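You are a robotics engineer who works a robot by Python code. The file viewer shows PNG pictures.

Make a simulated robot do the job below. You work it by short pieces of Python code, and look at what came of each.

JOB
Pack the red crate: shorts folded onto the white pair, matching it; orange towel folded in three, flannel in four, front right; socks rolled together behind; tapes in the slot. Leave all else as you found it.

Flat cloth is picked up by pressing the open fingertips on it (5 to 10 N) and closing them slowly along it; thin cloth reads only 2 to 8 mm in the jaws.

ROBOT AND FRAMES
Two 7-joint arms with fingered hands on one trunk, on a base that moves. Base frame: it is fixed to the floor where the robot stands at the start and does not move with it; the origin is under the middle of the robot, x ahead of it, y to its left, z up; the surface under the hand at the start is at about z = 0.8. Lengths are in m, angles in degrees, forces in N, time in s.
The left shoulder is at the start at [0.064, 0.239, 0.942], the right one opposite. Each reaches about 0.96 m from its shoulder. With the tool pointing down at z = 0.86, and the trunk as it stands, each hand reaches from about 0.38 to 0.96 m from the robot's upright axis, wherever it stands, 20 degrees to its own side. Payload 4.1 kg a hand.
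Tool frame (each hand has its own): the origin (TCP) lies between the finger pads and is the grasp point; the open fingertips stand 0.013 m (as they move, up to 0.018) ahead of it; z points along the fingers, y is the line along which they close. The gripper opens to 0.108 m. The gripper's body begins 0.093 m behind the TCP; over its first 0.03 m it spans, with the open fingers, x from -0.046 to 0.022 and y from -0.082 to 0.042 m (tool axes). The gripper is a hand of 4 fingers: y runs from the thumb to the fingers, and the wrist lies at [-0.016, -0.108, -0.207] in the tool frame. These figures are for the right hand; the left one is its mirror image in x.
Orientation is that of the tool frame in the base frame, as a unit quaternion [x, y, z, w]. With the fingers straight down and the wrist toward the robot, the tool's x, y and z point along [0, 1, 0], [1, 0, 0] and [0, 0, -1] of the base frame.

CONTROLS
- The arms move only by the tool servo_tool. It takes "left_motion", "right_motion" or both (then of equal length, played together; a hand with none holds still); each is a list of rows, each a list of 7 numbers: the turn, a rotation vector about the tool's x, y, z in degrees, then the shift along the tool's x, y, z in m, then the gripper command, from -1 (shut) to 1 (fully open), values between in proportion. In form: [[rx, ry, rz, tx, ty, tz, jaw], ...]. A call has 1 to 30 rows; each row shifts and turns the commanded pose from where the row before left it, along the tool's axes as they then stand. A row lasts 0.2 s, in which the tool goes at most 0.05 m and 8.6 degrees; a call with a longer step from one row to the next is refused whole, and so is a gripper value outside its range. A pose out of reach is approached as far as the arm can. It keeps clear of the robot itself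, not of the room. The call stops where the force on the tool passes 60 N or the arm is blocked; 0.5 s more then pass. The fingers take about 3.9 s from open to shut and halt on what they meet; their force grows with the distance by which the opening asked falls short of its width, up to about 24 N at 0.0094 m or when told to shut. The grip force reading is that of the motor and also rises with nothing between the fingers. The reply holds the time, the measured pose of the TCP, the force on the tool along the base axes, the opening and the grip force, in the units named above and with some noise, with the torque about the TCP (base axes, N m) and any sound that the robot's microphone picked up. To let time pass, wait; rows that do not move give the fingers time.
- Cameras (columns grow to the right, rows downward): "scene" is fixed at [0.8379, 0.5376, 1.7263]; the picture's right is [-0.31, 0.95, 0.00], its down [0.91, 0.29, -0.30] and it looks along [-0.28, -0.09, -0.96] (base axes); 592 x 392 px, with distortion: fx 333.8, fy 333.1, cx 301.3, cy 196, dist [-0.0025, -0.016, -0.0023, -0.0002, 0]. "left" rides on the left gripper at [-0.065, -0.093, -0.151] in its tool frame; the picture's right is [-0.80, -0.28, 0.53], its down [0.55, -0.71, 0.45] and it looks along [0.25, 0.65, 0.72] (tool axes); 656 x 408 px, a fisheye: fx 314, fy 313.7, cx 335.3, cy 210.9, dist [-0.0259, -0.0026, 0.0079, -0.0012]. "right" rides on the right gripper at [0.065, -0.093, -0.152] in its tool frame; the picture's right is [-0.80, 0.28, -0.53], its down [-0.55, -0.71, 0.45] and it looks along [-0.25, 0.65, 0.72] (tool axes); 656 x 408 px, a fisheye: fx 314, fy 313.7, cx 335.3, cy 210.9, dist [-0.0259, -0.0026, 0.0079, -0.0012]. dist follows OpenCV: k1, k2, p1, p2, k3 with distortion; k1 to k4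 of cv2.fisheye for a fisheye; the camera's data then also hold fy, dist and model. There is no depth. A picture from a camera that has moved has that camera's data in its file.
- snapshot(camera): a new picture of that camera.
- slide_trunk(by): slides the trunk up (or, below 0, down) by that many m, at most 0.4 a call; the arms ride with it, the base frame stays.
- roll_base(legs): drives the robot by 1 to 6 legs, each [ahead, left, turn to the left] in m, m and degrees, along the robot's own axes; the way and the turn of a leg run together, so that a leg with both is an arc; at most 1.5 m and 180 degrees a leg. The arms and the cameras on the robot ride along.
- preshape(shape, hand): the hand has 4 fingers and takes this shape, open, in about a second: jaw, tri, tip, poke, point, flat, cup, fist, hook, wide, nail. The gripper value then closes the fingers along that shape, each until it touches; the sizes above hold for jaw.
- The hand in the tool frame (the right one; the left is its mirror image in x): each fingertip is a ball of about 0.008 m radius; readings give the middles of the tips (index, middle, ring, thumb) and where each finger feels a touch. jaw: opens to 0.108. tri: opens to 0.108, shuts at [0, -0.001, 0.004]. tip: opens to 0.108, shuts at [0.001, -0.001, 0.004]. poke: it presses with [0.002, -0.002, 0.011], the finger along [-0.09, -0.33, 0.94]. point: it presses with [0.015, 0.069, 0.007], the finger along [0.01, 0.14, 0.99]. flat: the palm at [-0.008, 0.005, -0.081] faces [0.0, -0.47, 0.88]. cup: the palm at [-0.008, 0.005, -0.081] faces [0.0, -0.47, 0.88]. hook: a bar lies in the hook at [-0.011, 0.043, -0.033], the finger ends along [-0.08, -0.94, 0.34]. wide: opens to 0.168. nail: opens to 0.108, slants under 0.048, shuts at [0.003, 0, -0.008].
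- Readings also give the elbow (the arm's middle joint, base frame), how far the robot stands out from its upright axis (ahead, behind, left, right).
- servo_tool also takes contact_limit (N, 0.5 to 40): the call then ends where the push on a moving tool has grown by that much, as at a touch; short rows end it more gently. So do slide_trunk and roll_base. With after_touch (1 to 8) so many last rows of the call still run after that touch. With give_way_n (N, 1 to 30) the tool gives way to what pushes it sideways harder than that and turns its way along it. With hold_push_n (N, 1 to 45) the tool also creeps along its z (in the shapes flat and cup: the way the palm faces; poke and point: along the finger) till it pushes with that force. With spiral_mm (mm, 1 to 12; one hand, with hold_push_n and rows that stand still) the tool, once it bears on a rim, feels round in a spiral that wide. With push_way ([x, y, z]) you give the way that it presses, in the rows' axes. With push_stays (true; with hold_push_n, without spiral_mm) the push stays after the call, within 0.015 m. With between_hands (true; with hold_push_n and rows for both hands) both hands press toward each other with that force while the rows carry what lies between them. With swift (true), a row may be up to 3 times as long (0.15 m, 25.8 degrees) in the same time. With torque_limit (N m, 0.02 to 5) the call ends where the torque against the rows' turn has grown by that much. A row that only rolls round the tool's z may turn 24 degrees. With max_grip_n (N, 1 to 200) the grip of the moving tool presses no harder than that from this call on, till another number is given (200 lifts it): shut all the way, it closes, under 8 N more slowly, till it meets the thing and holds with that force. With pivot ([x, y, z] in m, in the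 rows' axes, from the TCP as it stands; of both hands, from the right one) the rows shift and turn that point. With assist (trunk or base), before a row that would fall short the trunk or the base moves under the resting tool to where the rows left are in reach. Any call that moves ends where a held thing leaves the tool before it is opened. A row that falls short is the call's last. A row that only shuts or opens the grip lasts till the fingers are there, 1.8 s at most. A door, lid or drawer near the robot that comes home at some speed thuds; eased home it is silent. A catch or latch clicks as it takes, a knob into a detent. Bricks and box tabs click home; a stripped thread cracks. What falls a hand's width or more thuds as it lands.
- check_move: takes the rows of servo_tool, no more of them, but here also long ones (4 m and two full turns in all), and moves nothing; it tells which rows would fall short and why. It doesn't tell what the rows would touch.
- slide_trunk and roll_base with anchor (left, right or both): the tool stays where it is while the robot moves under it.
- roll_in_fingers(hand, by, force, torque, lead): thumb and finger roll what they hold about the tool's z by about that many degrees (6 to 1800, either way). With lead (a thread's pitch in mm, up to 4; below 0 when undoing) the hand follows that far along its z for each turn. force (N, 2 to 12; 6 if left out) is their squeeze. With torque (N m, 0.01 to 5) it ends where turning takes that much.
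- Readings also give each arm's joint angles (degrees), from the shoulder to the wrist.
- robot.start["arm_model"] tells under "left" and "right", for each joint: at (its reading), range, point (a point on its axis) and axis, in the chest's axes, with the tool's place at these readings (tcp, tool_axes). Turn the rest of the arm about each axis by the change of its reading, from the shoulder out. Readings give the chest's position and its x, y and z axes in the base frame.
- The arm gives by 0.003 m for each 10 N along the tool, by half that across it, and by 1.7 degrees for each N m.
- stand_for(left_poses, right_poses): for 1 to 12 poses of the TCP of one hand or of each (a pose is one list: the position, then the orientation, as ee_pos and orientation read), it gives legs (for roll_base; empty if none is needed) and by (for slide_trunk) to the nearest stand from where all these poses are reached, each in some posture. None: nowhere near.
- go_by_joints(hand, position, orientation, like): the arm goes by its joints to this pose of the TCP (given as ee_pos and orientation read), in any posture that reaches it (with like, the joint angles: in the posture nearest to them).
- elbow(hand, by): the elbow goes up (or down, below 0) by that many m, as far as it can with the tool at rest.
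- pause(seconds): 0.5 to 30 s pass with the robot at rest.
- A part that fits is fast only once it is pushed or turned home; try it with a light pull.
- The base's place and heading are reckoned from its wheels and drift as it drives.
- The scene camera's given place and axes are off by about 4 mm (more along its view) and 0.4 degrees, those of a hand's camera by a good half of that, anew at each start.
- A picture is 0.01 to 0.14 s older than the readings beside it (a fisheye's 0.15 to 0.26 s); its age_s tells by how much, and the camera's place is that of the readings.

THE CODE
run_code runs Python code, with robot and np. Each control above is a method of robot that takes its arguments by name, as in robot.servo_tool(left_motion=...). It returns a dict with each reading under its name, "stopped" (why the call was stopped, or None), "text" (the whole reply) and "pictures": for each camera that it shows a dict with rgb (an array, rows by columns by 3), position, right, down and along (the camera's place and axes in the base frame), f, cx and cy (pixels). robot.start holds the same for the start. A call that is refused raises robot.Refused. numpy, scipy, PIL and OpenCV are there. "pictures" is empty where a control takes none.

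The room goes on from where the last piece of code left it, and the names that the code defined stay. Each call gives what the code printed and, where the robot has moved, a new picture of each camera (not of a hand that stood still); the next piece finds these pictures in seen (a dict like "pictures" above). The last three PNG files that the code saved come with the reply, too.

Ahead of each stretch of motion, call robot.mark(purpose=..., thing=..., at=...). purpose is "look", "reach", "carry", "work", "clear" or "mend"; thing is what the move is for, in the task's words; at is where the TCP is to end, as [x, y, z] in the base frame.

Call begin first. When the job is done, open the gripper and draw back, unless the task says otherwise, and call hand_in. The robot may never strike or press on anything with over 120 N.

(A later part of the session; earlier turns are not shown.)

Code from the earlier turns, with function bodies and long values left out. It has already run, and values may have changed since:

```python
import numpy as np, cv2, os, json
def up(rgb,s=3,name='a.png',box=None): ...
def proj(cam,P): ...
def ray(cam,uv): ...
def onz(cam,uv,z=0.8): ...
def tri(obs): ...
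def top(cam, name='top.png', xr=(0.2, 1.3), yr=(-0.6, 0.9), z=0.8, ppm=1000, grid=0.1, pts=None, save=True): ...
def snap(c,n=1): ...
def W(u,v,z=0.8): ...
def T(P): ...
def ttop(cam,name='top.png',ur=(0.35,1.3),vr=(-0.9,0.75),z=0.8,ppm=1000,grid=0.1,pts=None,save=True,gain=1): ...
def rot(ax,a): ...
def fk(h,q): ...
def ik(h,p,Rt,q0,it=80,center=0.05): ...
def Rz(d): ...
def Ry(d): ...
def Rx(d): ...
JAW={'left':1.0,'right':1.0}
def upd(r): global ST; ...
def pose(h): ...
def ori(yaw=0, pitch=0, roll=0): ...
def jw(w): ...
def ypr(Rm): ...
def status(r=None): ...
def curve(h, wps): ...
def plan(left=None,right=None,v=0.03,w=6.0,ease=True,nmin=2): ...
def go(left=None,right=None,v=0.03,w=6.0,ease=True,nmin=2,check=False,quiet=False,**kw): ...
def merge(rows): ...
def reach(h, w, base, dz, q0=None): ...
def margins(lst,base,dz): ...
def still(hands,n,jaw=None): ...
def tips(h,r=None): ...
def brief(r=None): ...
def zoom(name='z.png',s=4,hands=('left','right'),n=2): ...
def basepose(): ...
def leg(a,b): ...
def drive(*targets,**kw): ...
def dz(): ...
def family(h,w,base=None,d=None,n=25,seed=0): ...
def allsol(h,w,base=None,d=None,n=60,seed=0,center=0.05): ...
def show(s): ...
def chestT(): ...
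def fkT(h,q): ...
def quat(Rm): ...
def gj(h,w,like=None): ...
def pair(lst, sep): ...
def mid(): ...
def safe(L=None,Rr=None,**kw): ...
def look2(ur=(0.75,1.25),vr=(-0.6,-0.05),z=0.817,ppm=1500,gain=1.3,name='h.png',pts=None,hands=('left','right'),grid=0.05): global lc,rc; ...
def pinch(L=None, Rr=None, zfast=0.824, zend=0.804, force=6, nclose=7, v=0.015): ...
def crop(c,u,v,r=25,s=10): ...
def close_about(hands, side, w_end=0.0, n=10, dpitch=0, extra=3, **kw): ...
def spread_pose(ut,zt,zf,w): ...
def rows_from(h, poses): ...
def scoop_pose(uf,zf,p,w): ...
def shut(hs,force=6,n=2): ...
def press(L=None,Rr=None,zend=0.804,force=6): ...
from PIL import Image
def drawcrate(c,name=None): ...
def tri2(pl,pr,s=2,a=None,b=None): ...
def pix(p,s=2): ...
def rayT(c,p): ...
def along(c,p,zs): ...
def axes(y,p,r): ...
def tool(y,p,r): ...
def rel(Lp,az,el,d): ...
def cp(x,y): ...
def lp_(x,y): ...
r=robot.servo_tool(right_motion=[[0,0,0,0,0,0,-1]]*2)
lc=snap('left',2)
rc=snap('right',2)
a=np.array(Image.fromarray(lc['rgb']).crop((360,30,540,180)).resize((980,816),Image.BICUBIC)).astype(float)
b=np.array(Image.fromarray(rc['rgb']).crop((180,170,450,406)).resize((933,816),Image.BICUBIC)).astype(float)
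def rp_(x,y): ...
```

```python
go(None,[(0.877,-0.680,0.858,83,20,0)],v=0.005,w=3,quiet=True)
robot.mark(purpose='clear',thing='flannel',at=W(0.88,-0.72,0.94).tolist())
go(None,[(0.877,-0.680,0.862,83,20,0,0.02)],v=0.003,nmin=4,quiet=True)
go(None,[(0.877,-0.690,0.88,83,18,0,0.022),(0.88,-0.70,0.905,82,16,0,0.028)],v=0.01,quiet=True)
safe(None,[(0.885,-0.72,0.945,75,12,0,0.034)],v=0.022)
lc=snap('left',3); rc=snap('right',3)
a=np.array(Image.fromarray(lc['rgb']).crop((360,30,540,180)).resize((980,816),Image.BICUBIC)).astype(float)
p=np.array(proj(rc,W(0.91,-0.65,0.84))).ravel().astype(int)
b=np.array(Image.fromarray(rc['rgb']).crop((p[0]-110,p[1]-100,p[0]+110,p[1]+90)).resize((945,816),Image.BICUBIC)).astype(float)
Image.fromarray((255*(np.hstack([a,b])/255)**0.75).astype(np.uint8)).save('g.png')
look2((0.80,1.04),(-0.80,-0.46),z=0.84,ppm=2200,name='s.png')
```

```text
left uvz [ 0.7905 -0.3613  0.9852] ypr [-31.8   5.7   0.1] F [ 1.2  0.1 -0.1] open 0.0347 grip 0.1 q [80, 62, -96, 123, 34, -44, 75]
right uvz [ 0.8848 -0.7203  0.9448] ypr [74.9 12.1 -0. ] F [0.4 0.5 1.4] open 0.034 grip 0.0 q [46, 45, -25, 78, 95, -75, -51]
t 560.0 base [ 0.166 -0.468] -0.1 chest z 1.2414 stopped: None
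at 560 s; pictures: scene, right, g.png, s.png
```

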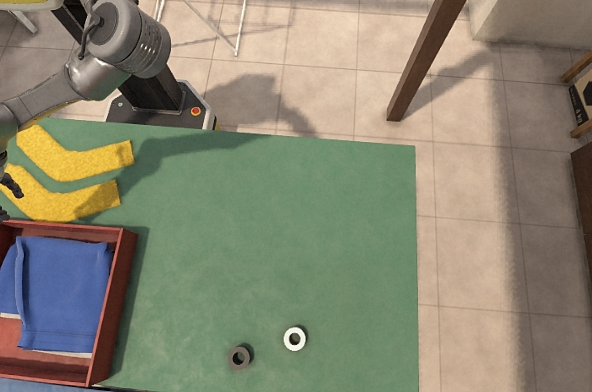

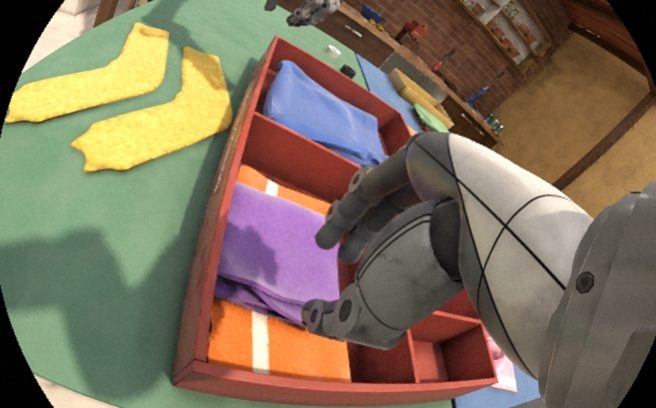

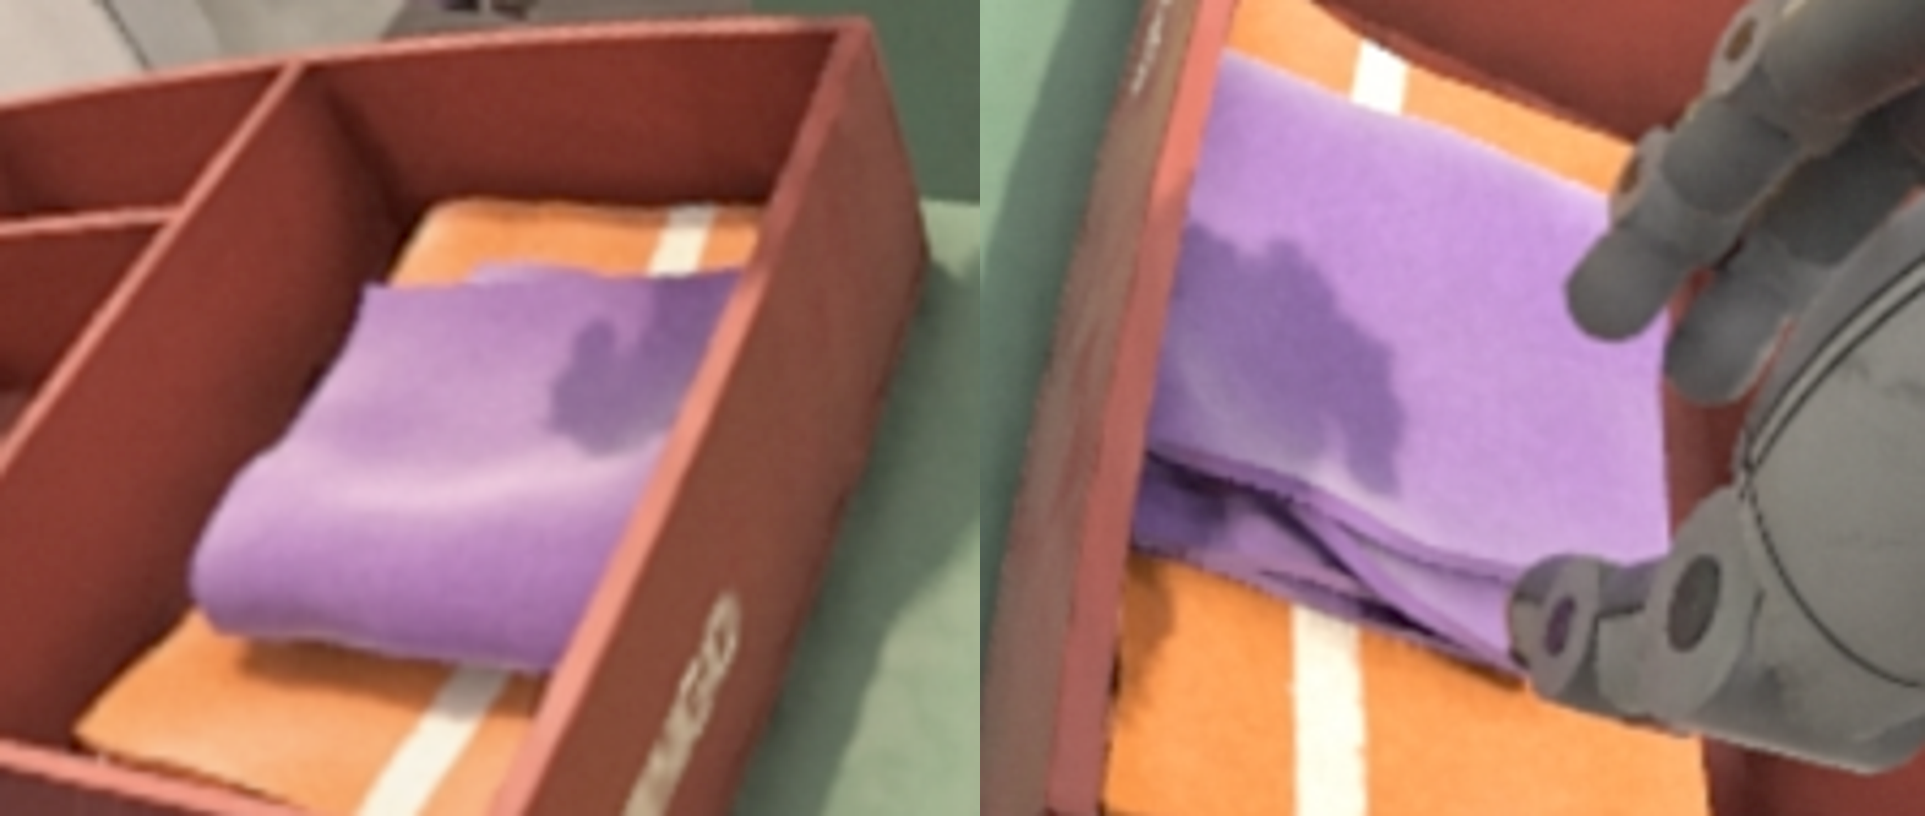

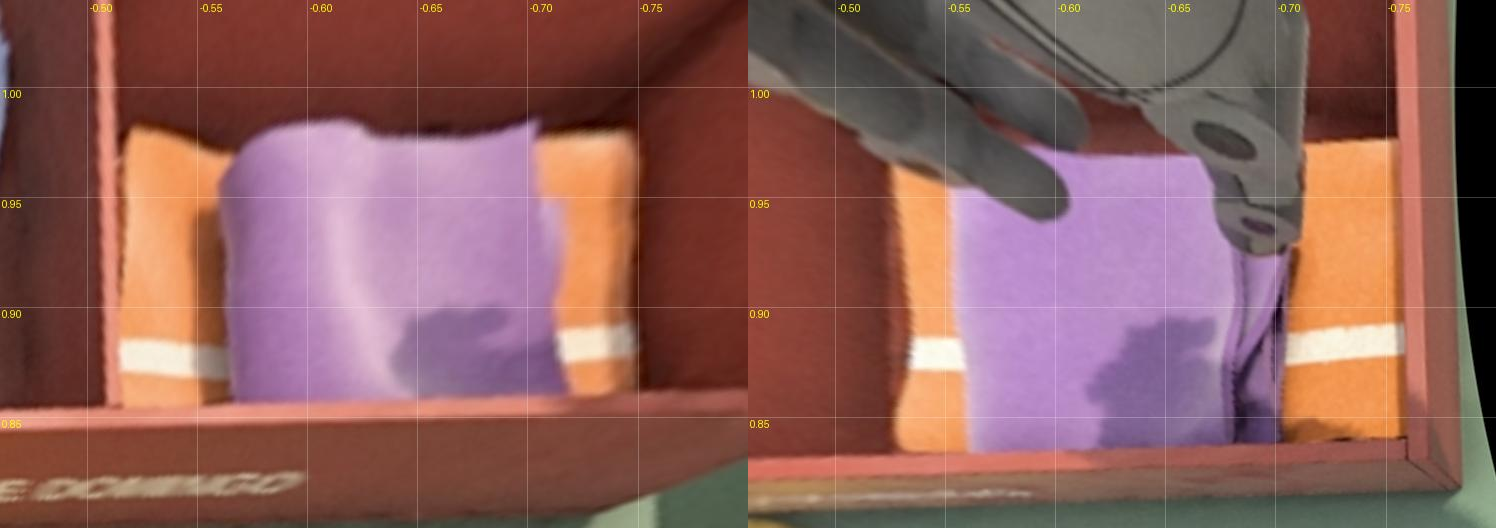

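```python
sc=snap('scene',3)
ttop(sc,'s.png',ur=(0.42,0.86),vr=(-0.68,-0.14),z=0.805,ppm=2000,grid=0.05)
look2((0.42,0.86),(-0.68,-0.14),z=0.805,ppm=1600)
```

```text
at 560 s; pictures: s.png, h.png
```

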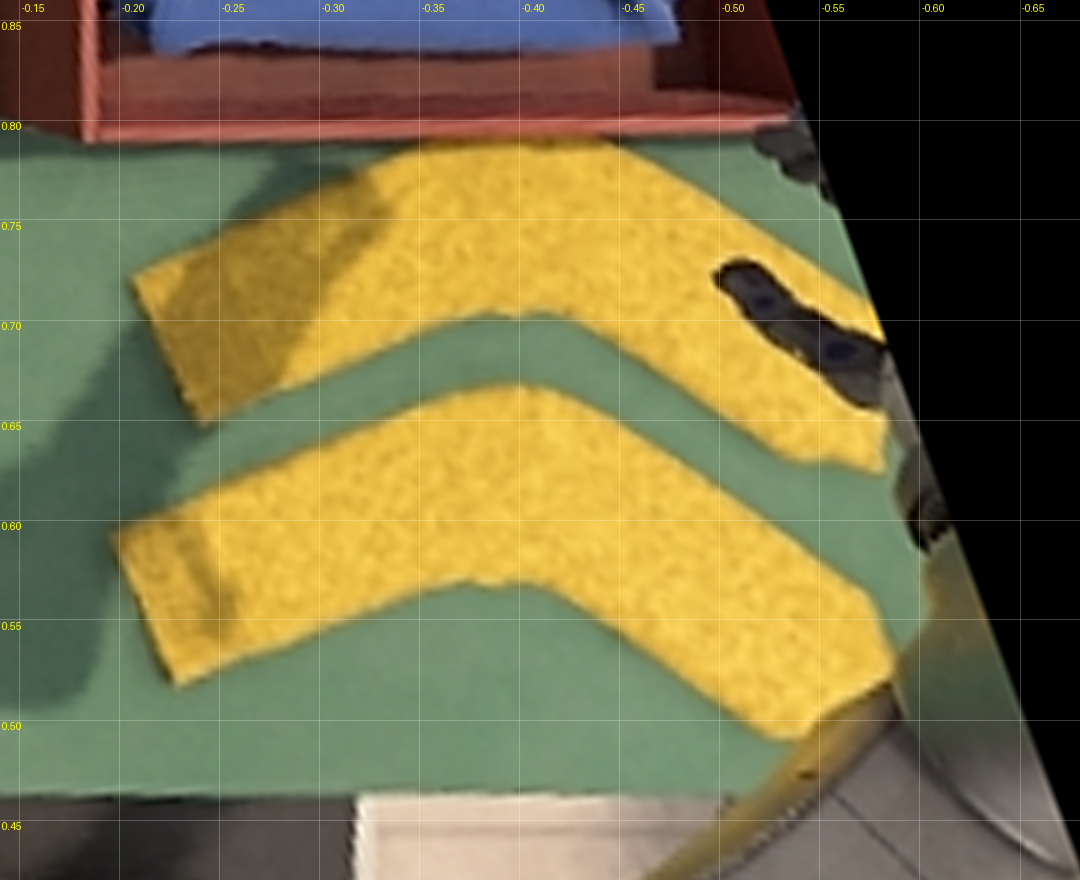

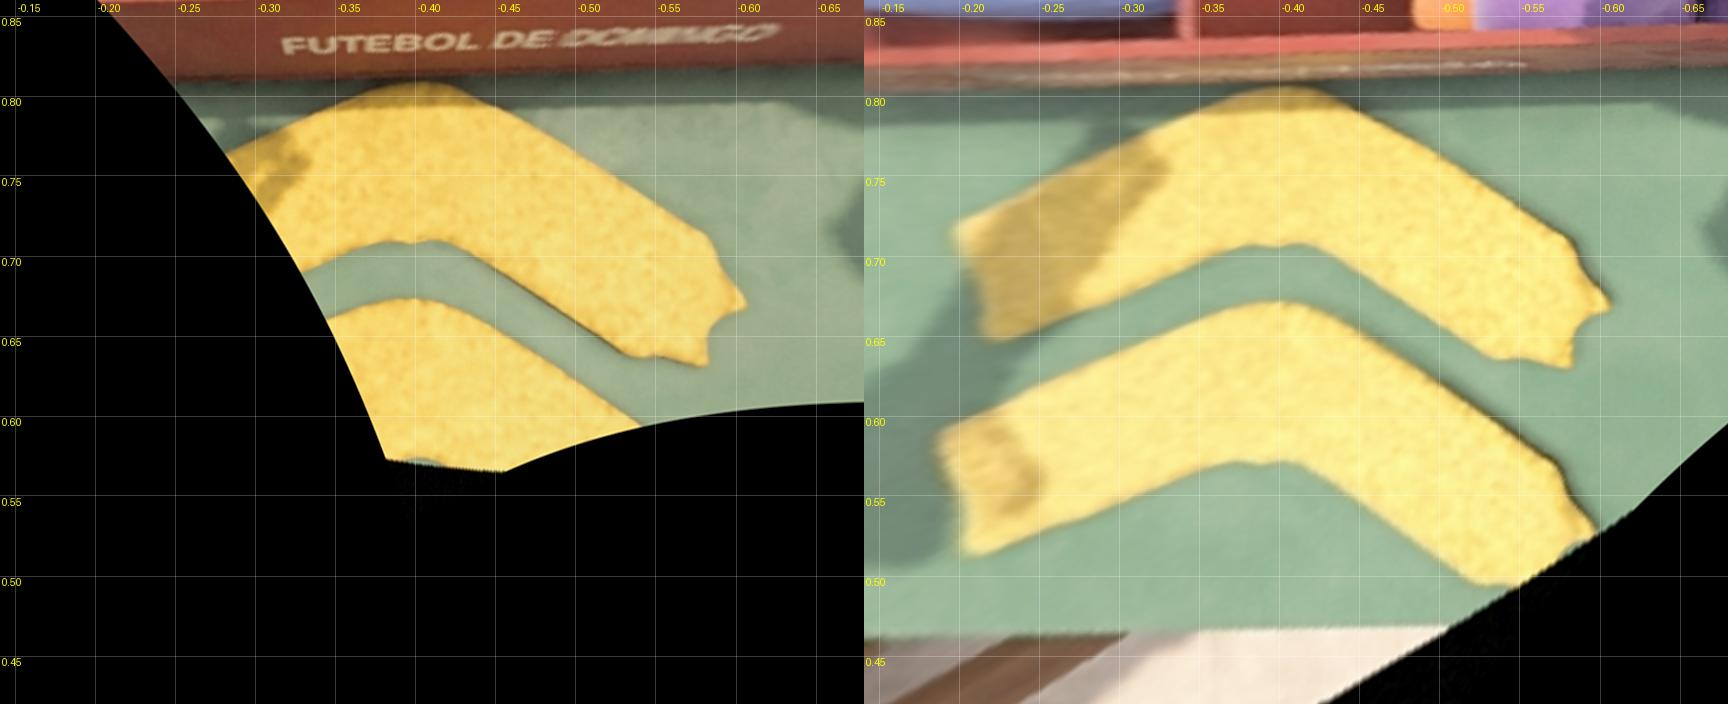

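```python
B=(0.0,-0.40,0)
print(margins([('left',(0.675,-0.26,0.81,23,3,0)),('left',(0.62,-0.25,0.94,23,3,0)),('left',(0.545,-0.247,0.83,21,15,0)),('right',(0.648,-0.557,0.81,-15,3,0)),('right',(0.59,-0.55,0.94,-15,3,0)),('right',(0.507,-0.55,0.83,-17,15,0))],B,0.3))
robot.mark(purpose='reach',thing='socks',at=W(0.675,-0.26,0.812).tolist())
drive(B)
safe([(0.665,-0.262,0.93,5,4,0,0.032),(0.672,-0.258,0.875,23,3,0,0.032)],[(0.68,-0.60,0.93,25,6,0,0.032),(0.645,-0.557,0.875,-15,3,0,0.032)],v=0.03,w=8)
look2((0.42,0.86),(-0.68,-0.14),z=0.806,ppm=1600)
```

```text
[32, 23, 18, 33, 17, 25]
left uvz [ 0.6255 -0.2911  0.9848] ypr [-31.7   5.8  -0.1] F [ 1.3  1.  -0.8] open 0.0347 grip 0.0 q [80, 62, -96, 123, 34, -44, 75]
right uvz [ 0.7204 -0.65    0.9444] ypr [75.  12.1 -0. ] F [-1.3 -1.2  1.1] open 0.034 grip 0.0 q [46, 45, -25, 78, 95, -75, -51]
t 562.1 base [-0.001 -0.398] -0.1 chest z 1.2415 stopped: None
left uvz [ 0.6716 -0.2567  0.8755] ypr [23.  3. -0.] F [ 1.2 -0.4  0.2] open 0.0333 grip 0.1 q [70, 44, -93, 108, 32, -81, 116]
right uvz [ 0.6447 -0.557   0.8753] ypr [-14.9   2.7   0.1] F [-0.9  0.1  1.9] open 0.033 grip 0.0 q [30, 23, -39, 108, 2, -95, 62]
t 566.0 base [-0.001 -0.398] -0.1 chest z 1.2411 stopped: None
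at 566 s; pictures: scene, right, left, h.png
```

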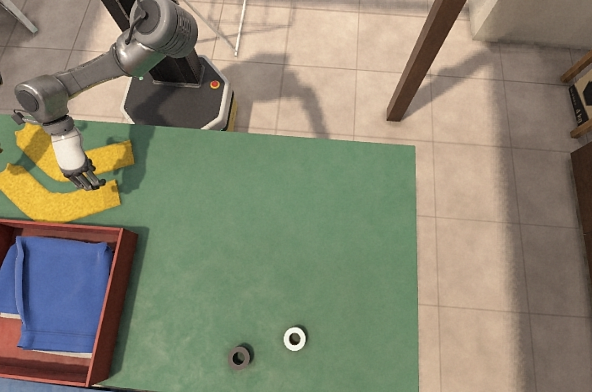

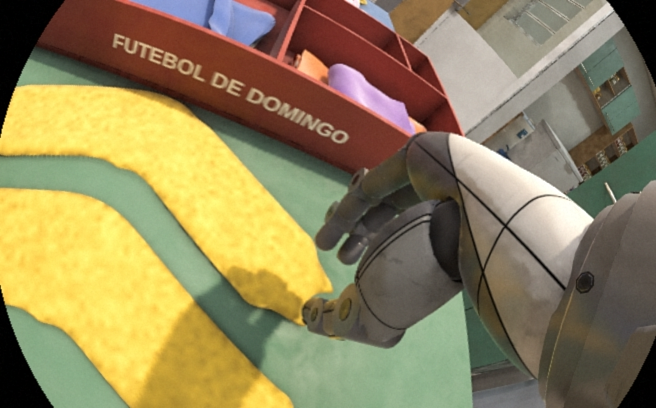

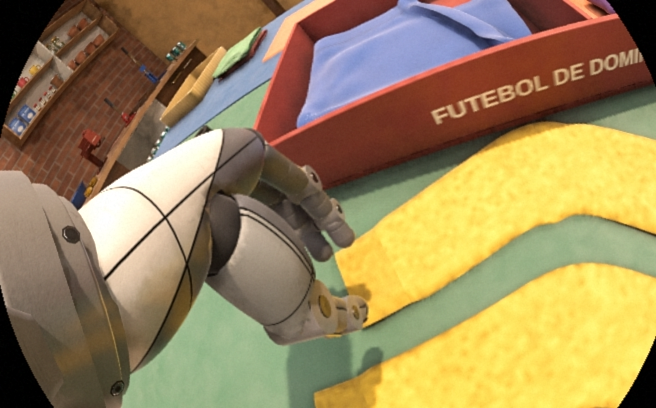

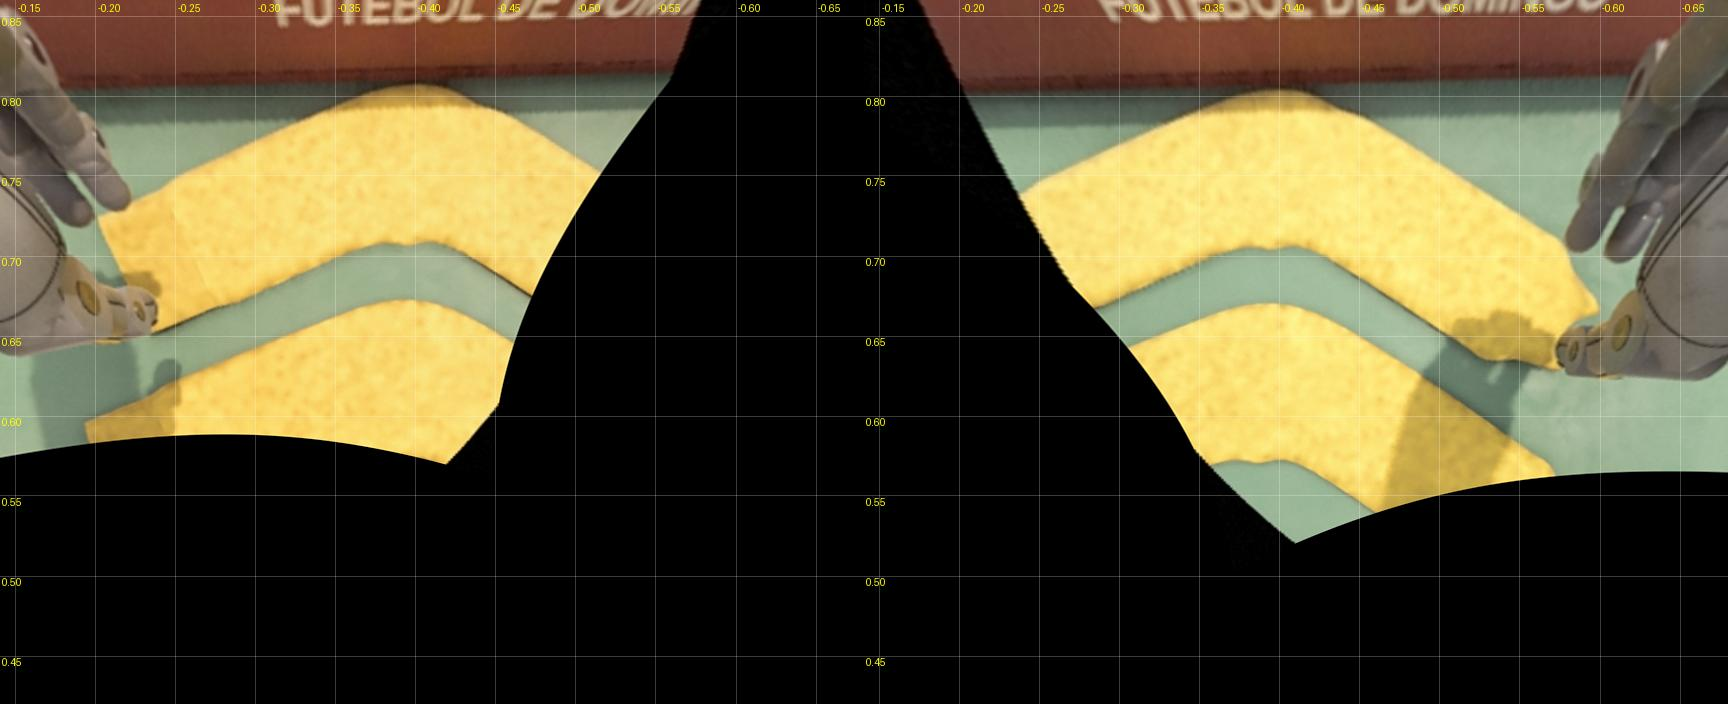

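```python
gL=(0.678,-0.256,23,5,0); gR=(0.648,-0.552,-15,5,0)
go([(gL[0],gL[1],0.828,23,5,0,0.035)],[(gR[0],gR[1],0.828,-15,5,0,0.035)],v=0.022,quiet=True)
press(gL,gR,0.805,6)
shut(['left','right'],6,2)
robot.mark(purpose='carry',thing='socks',at=W(0.548,-0.244,0.828).tolist())
safe([(0.685,-0.256,0.865,18,5,0),(0.69,-0.254,0.92,12,5,0)],[(0.655,-0.552,0.865,-12,5,0),(0.66,-0.55,0.92,-10,5,0)],v=0.02)
lc=snap('left',2); rc=snap('right',2); sc=snap('scene',2)
up(np.vstack([lc['rgb'],rc['rgb']]),2,'h.png')
ttop(sc,'s.png',ur=(0.42,0.86),vr=(-0.68,-0.14),z=0.805,ppm=1800,grid=0.05)
```

```text
left tips [[0.7052, -0.2538, 0.8131], [0.6977, -0.2367, 0.8135], [0.6924, -0.2196, 0.8162], [0.6558, -0.2631, 0.8099]]
right tips [[0.674, -0.5497, 0.813], [0.6701, -0.569, 0.8126], [0.6652, -0.5855, 0.8162], [0.6227, -0.5482, 0.81]]
   left_mean force: [1.45, 1.5, 4.41]
   left_touch: [-, -, -, [-0.0021, -0.0281, 0.0134]]
   right_mean force: [-0.76, -0.82, 5.37]
   right_touch: [-, -, -, [0.0019, -0.0294, 0.0127]]
left uvz [ 0.6776 -0.256   0.8148] ypr [22.9  5.2 -0.1] F [1.  1.4 6.3] open 0.0 grip 23.9 q [65, 40, -96, 100, 25, -78, 118]
right uvz [ 0.6486 -0.5521  0.813 ] ypr [-14.9   5.2   0.1] F [-1.3 -1.3  5.4] open 0.0 grip 24.2 q [26, 22, -43, 100, -4, -84, 65]
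t 573.5 base [-0.001 -0.398] -0.1 chest z 1.2414 stopped: None
   left_mean force: [0.47, 1.81, 6.39]
   left_touch: [-, -, -, [-0.0041, -0.0137, 0.0123]]
   right_mean force: [-0.7, -1.48, 4.14]
left uvz [ 0.6906 -0.2526  0.9176] ypr [12.4  4.6  0.2] F [ 1.6  1.5 -0.7] open 0.0 grip 24.1 q [73, 49, -93, 109, 32, -74, 106]
right uvz [ 0.6603 -0.5499  0.9181] ypr [-10.4   4.9  -0.2] F [-1.  -1.   1.5] open 0.0 grip 3.3 q [34, 24, -38, 110, 5, -95, 58]
t 575.8 base [-0.001 -0.398] -0.1 chest z 1.2416 stopped: None
at 576 s; pictures: scene, right, left, h.png, s.png
```

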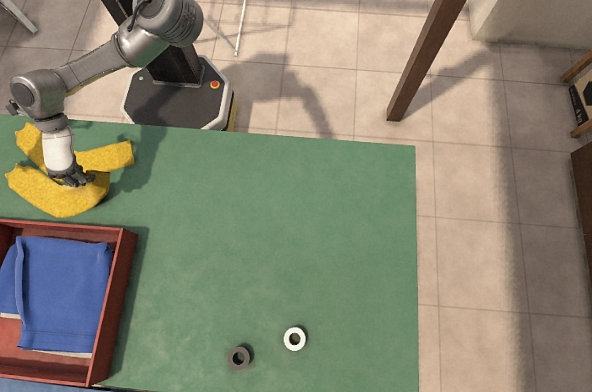

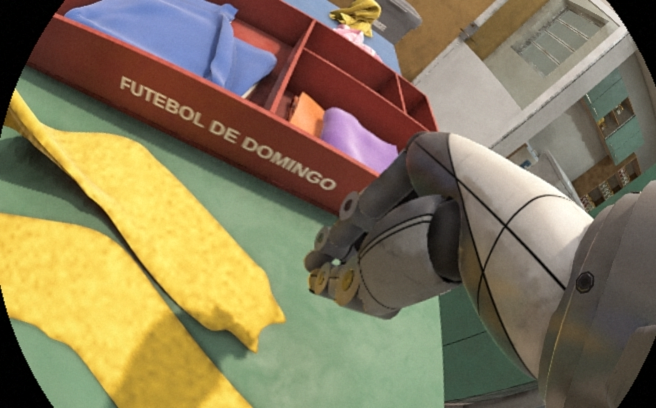

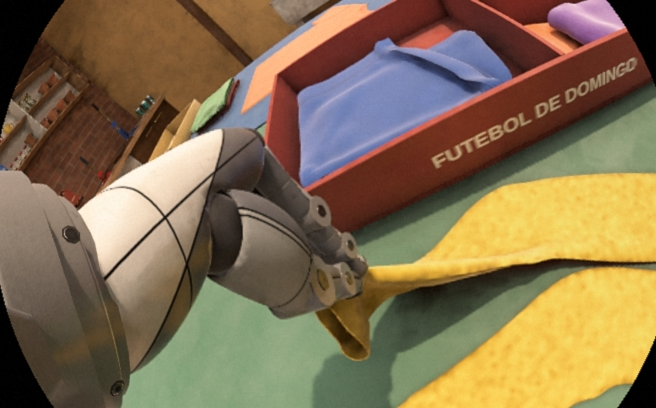

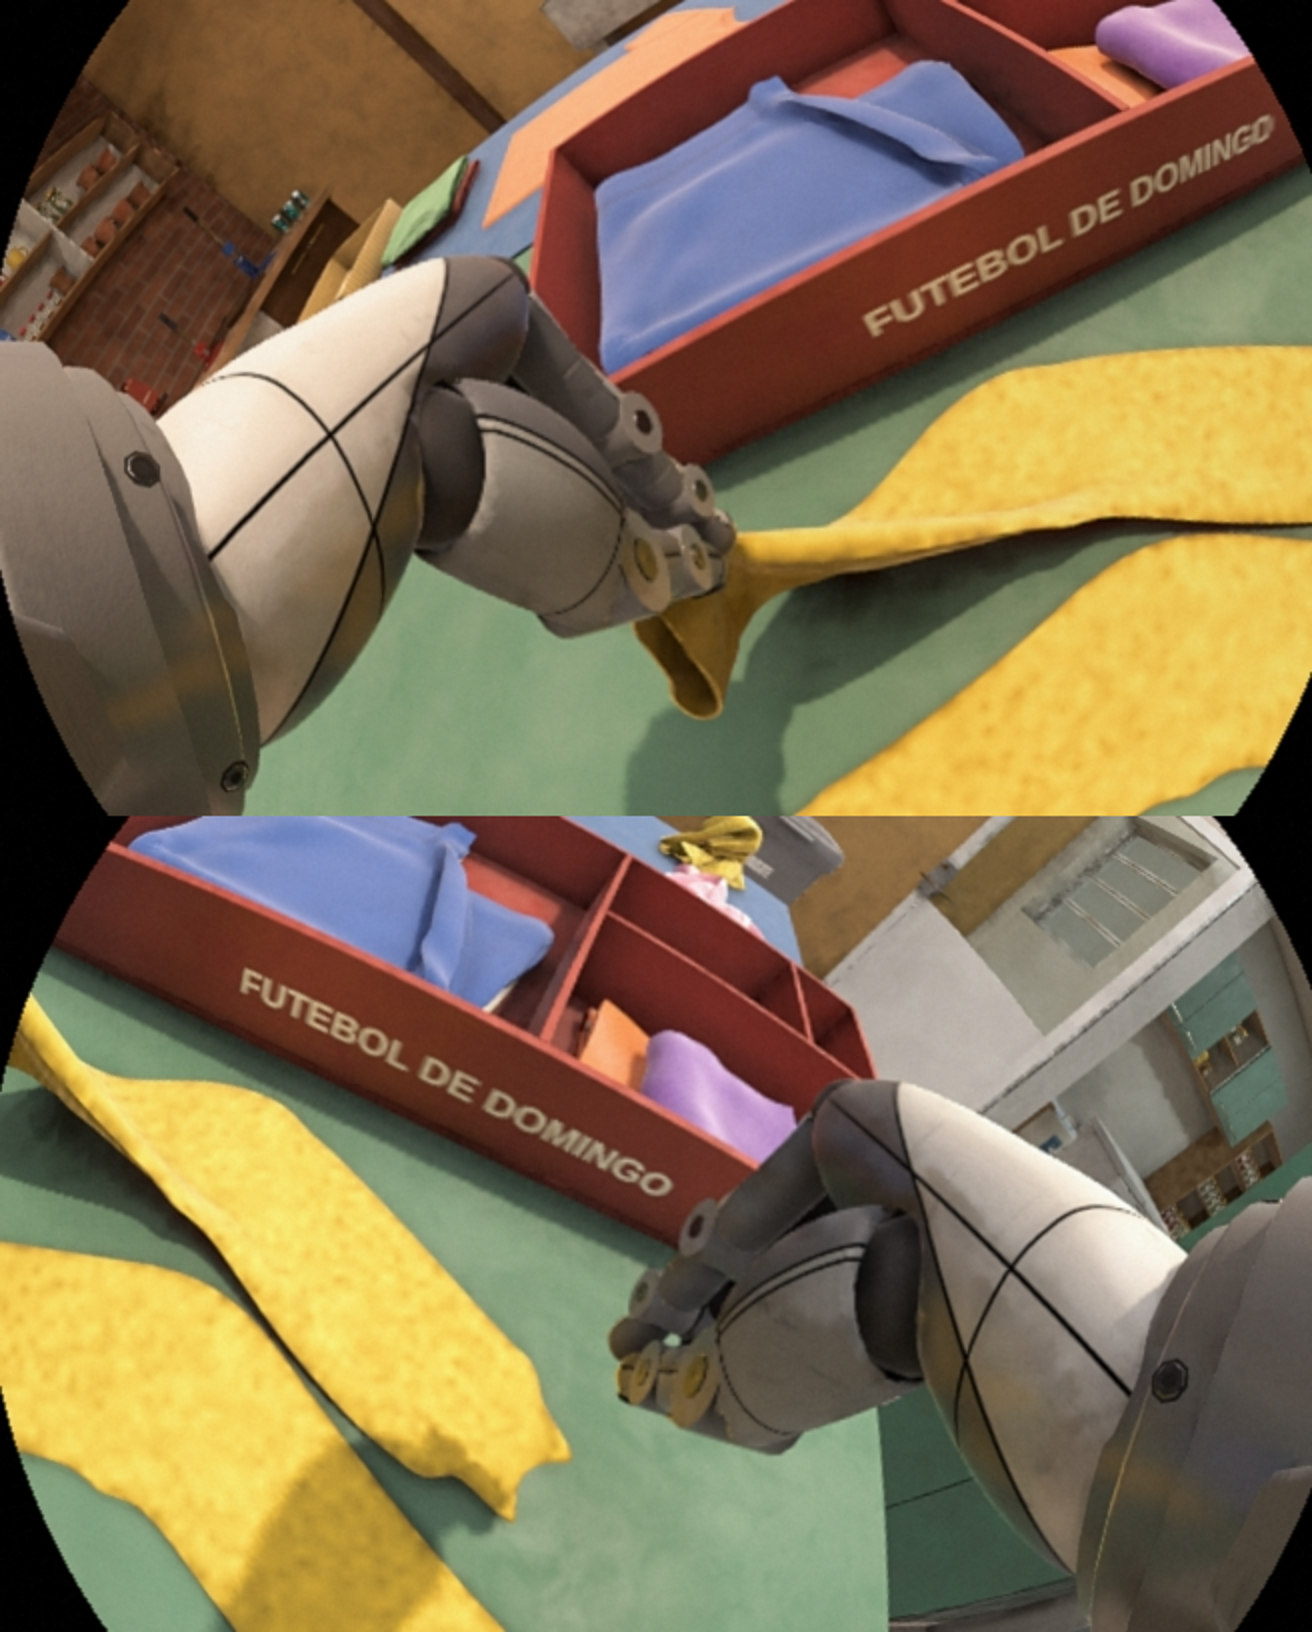

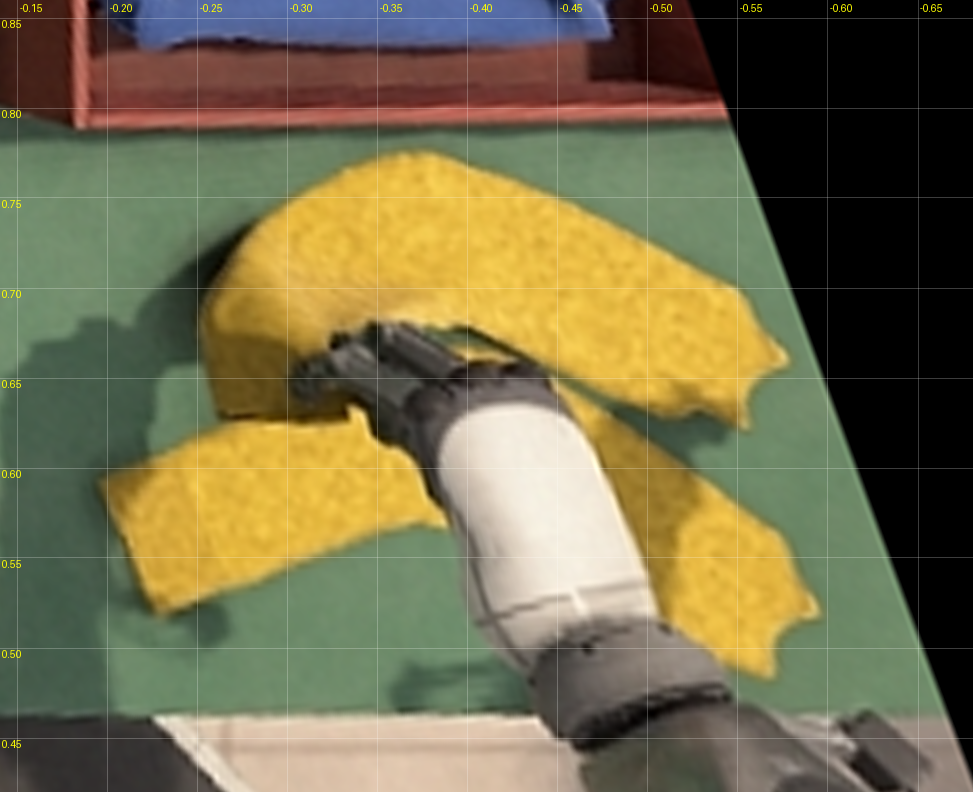

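```python
look2((0.55,0.80),(-0.64,-0.39),z=0.805,ppm=3400,hands=('right',),grid=0.02)
```

```text
at 577 s; pictures: h.png
```

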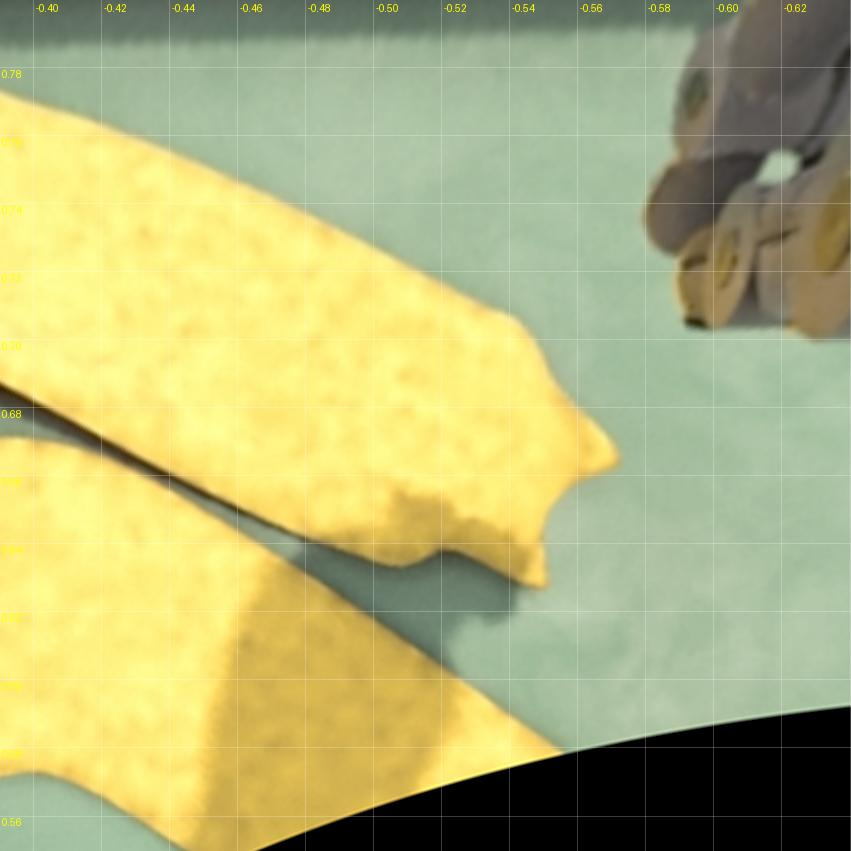

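```python
robot.mark(purpose='mend',thing='socks',at=W(0.661,-0.522,0.812).tolist())
gR=(0.661,-0.522,-22,3,0)
go(None,[(0.661,-0.53,0.87,-18,3,0,0.035),(gR[0],gR[1],0.826,-22,3,0,0.042)],v=0.018,quiet=True)
press(None,gR,0.804,7)
shut(['right'],7,2)
robot.mark(purpose='carry',thing='socks',at=W(0.548,-0.241,0.828).tolist())
safe(None,[(0.66,-0.53,0.865,-20,3,0),(0.66,-0.542,0.915,-18,3,0)],v=0.02)
lc=snap('left',2); rc=snap('right',2); sc=snap('scene',2)
up(np.vstack([lc['rgb'],rc['rgb']]),2,'f.png')
ttop(sc,'s.png',ur=(0.42,0.86),vr=(-0.68,-0.14),z=0.805,ppm=1800,grid=0.05)
```

```text
right tips [[0.6912, -0.5239, 0.8101], [0.6848, -0.541, 0.8118], [0.6774, -0.5575, 0.8147], [0.6333, -0.5127, 0.8091]]
   left_mean force: [2.01, 1.65, -1.32]
   right_mean force: [-0.23, -0.37, 5.85]
   right_touch: [-, -, -, [0.0008, -0.0329, 0.0136]]
left uvz [ 0.6905 -0.252   0.9179] ypr [12.   5.   0.1] F [ 2.5  1.5 -0.6] open 0.0 grip 24.2 q [73, 49, -93, 110, 31, -74, 106]
right uvz [ 0.6614 -0.5214  0.8141] ypr [-21.8   3.    0.1] F [0.8 0.5 6.8] open 0.0 grip 23.9 q [30, 17, -43, 94, -5, -90, 70]
t 584.5 base [-0.001 -0.398] -0.1 chest z 1.2414 stopped: None
   left_mean force: [2.07, 2.01, -0.59]
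   right_mean force: [0.43, 0.47, 6.86]
   right_touch: [-, -, -, [0.004, -0.015, 0.0138]]
left uvz [ 0.6907 -0.2522  0.9179] ypr [12.   5.   0.1] F [ 2.1  0.6 -0.1] open 0.0 grip 24.5 q [73, 49, -93, 110, 31, -74, 106]
right uvz [ 0.6604 -0.5427  0.9133] ypr [-18.5   3.2  -0.1] F [-0.5 -1.1  1.1] open 0.0 grip 24.0 q [34, 20, -37, 106, 1, -101, 63]
t 586.7 base [-0.001 -0.398] -0.1 chest z 1.241 stopped: None
at 587 s; pictures: scene, right, f.png, s.png
```

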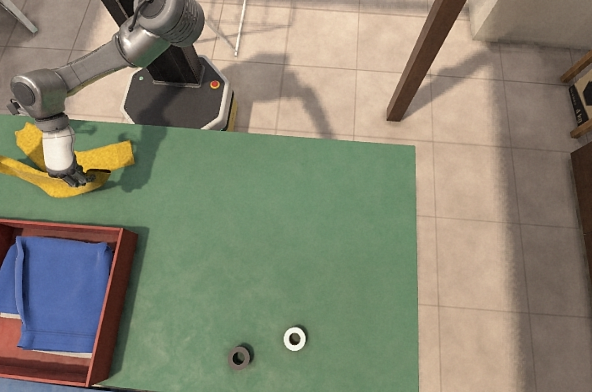

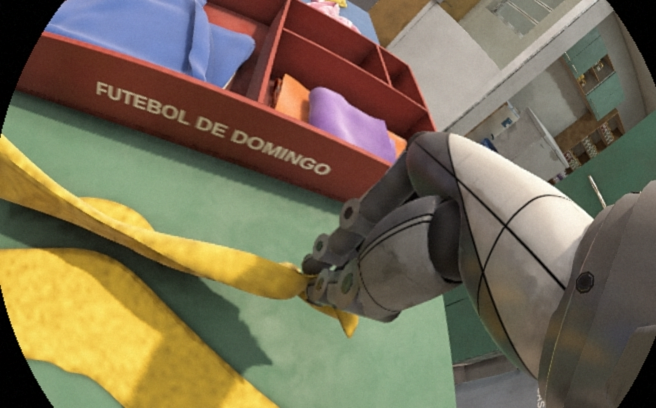

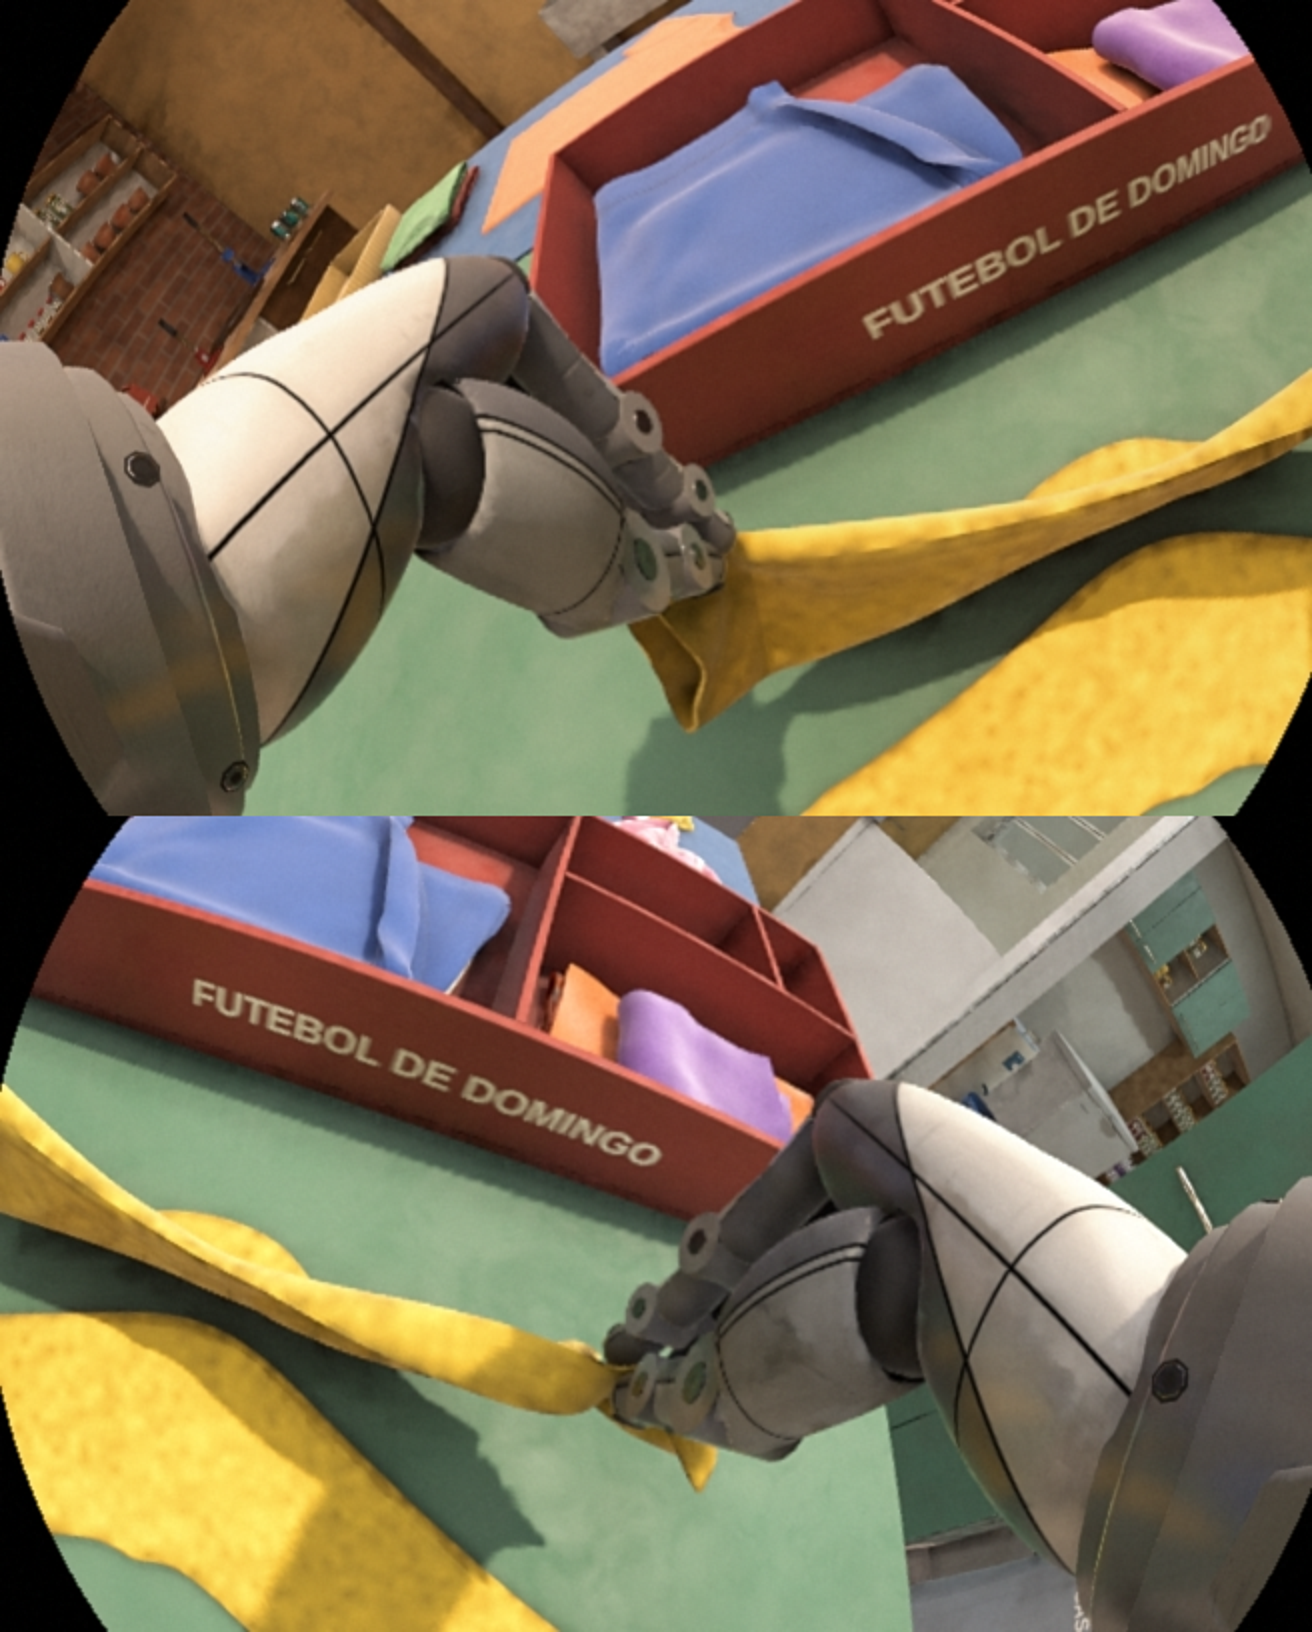

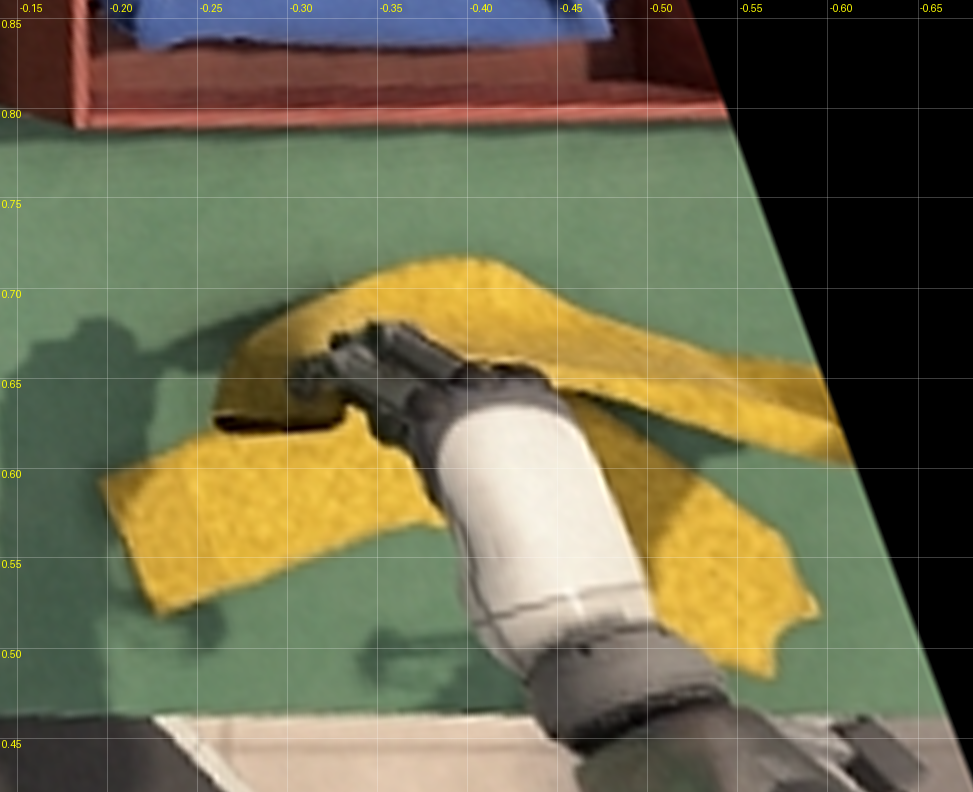

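```python
path=[(0.668,0.952,3,0.3),(0.655,0.943,4,0.35),(0.625,0.914,6,0.5),(0.581,0.87,10,0.7),(0.549,0.84,14,0.9),(0.534,0.828,16,1.0)]
L=[(u+0.0135,-0.252+0.011*f,z,12+8*f,pt,0) for u,z,pt,f in path]
Rr=[(u-0.0135,-0.543,z,-18-15*f,pt,0) for u,z,pt,f in path]
safe(L,Rr,v=0.016)
sc=snap('scene',2)
look2((0.42,0.76),(-0.66,-0.14),z=0.808,ppm=1700)
ttop(sc,'s.png',ur=(0.42,0.86),vr=(-0.68,-0.14),z=0.808,ppm=1800,grid=0.05)
```

```text
left uvz [ 0.5476 -0.2414  0.8281] ypr [20.1 16.1 -0. ] F [1.  2.2 0.8] open 0.0 grip 24.1 q [58, 45, -104, 123, 3, -99, 128]
right uvz [ 0.5209 -0.543   0.8284] ypr [-32.7  15.7  -0.1] F [-0.1  0.7  0.9] open 0.0 grip 23.9 q [16, 19, -55, 114, -30, -105, 83]
t 591.5 base [-0.001 -0.398] -0.1 chest z 1.2413 stopped: None
at 592 s; pictures: scene, right, left, h.png, s.png
```

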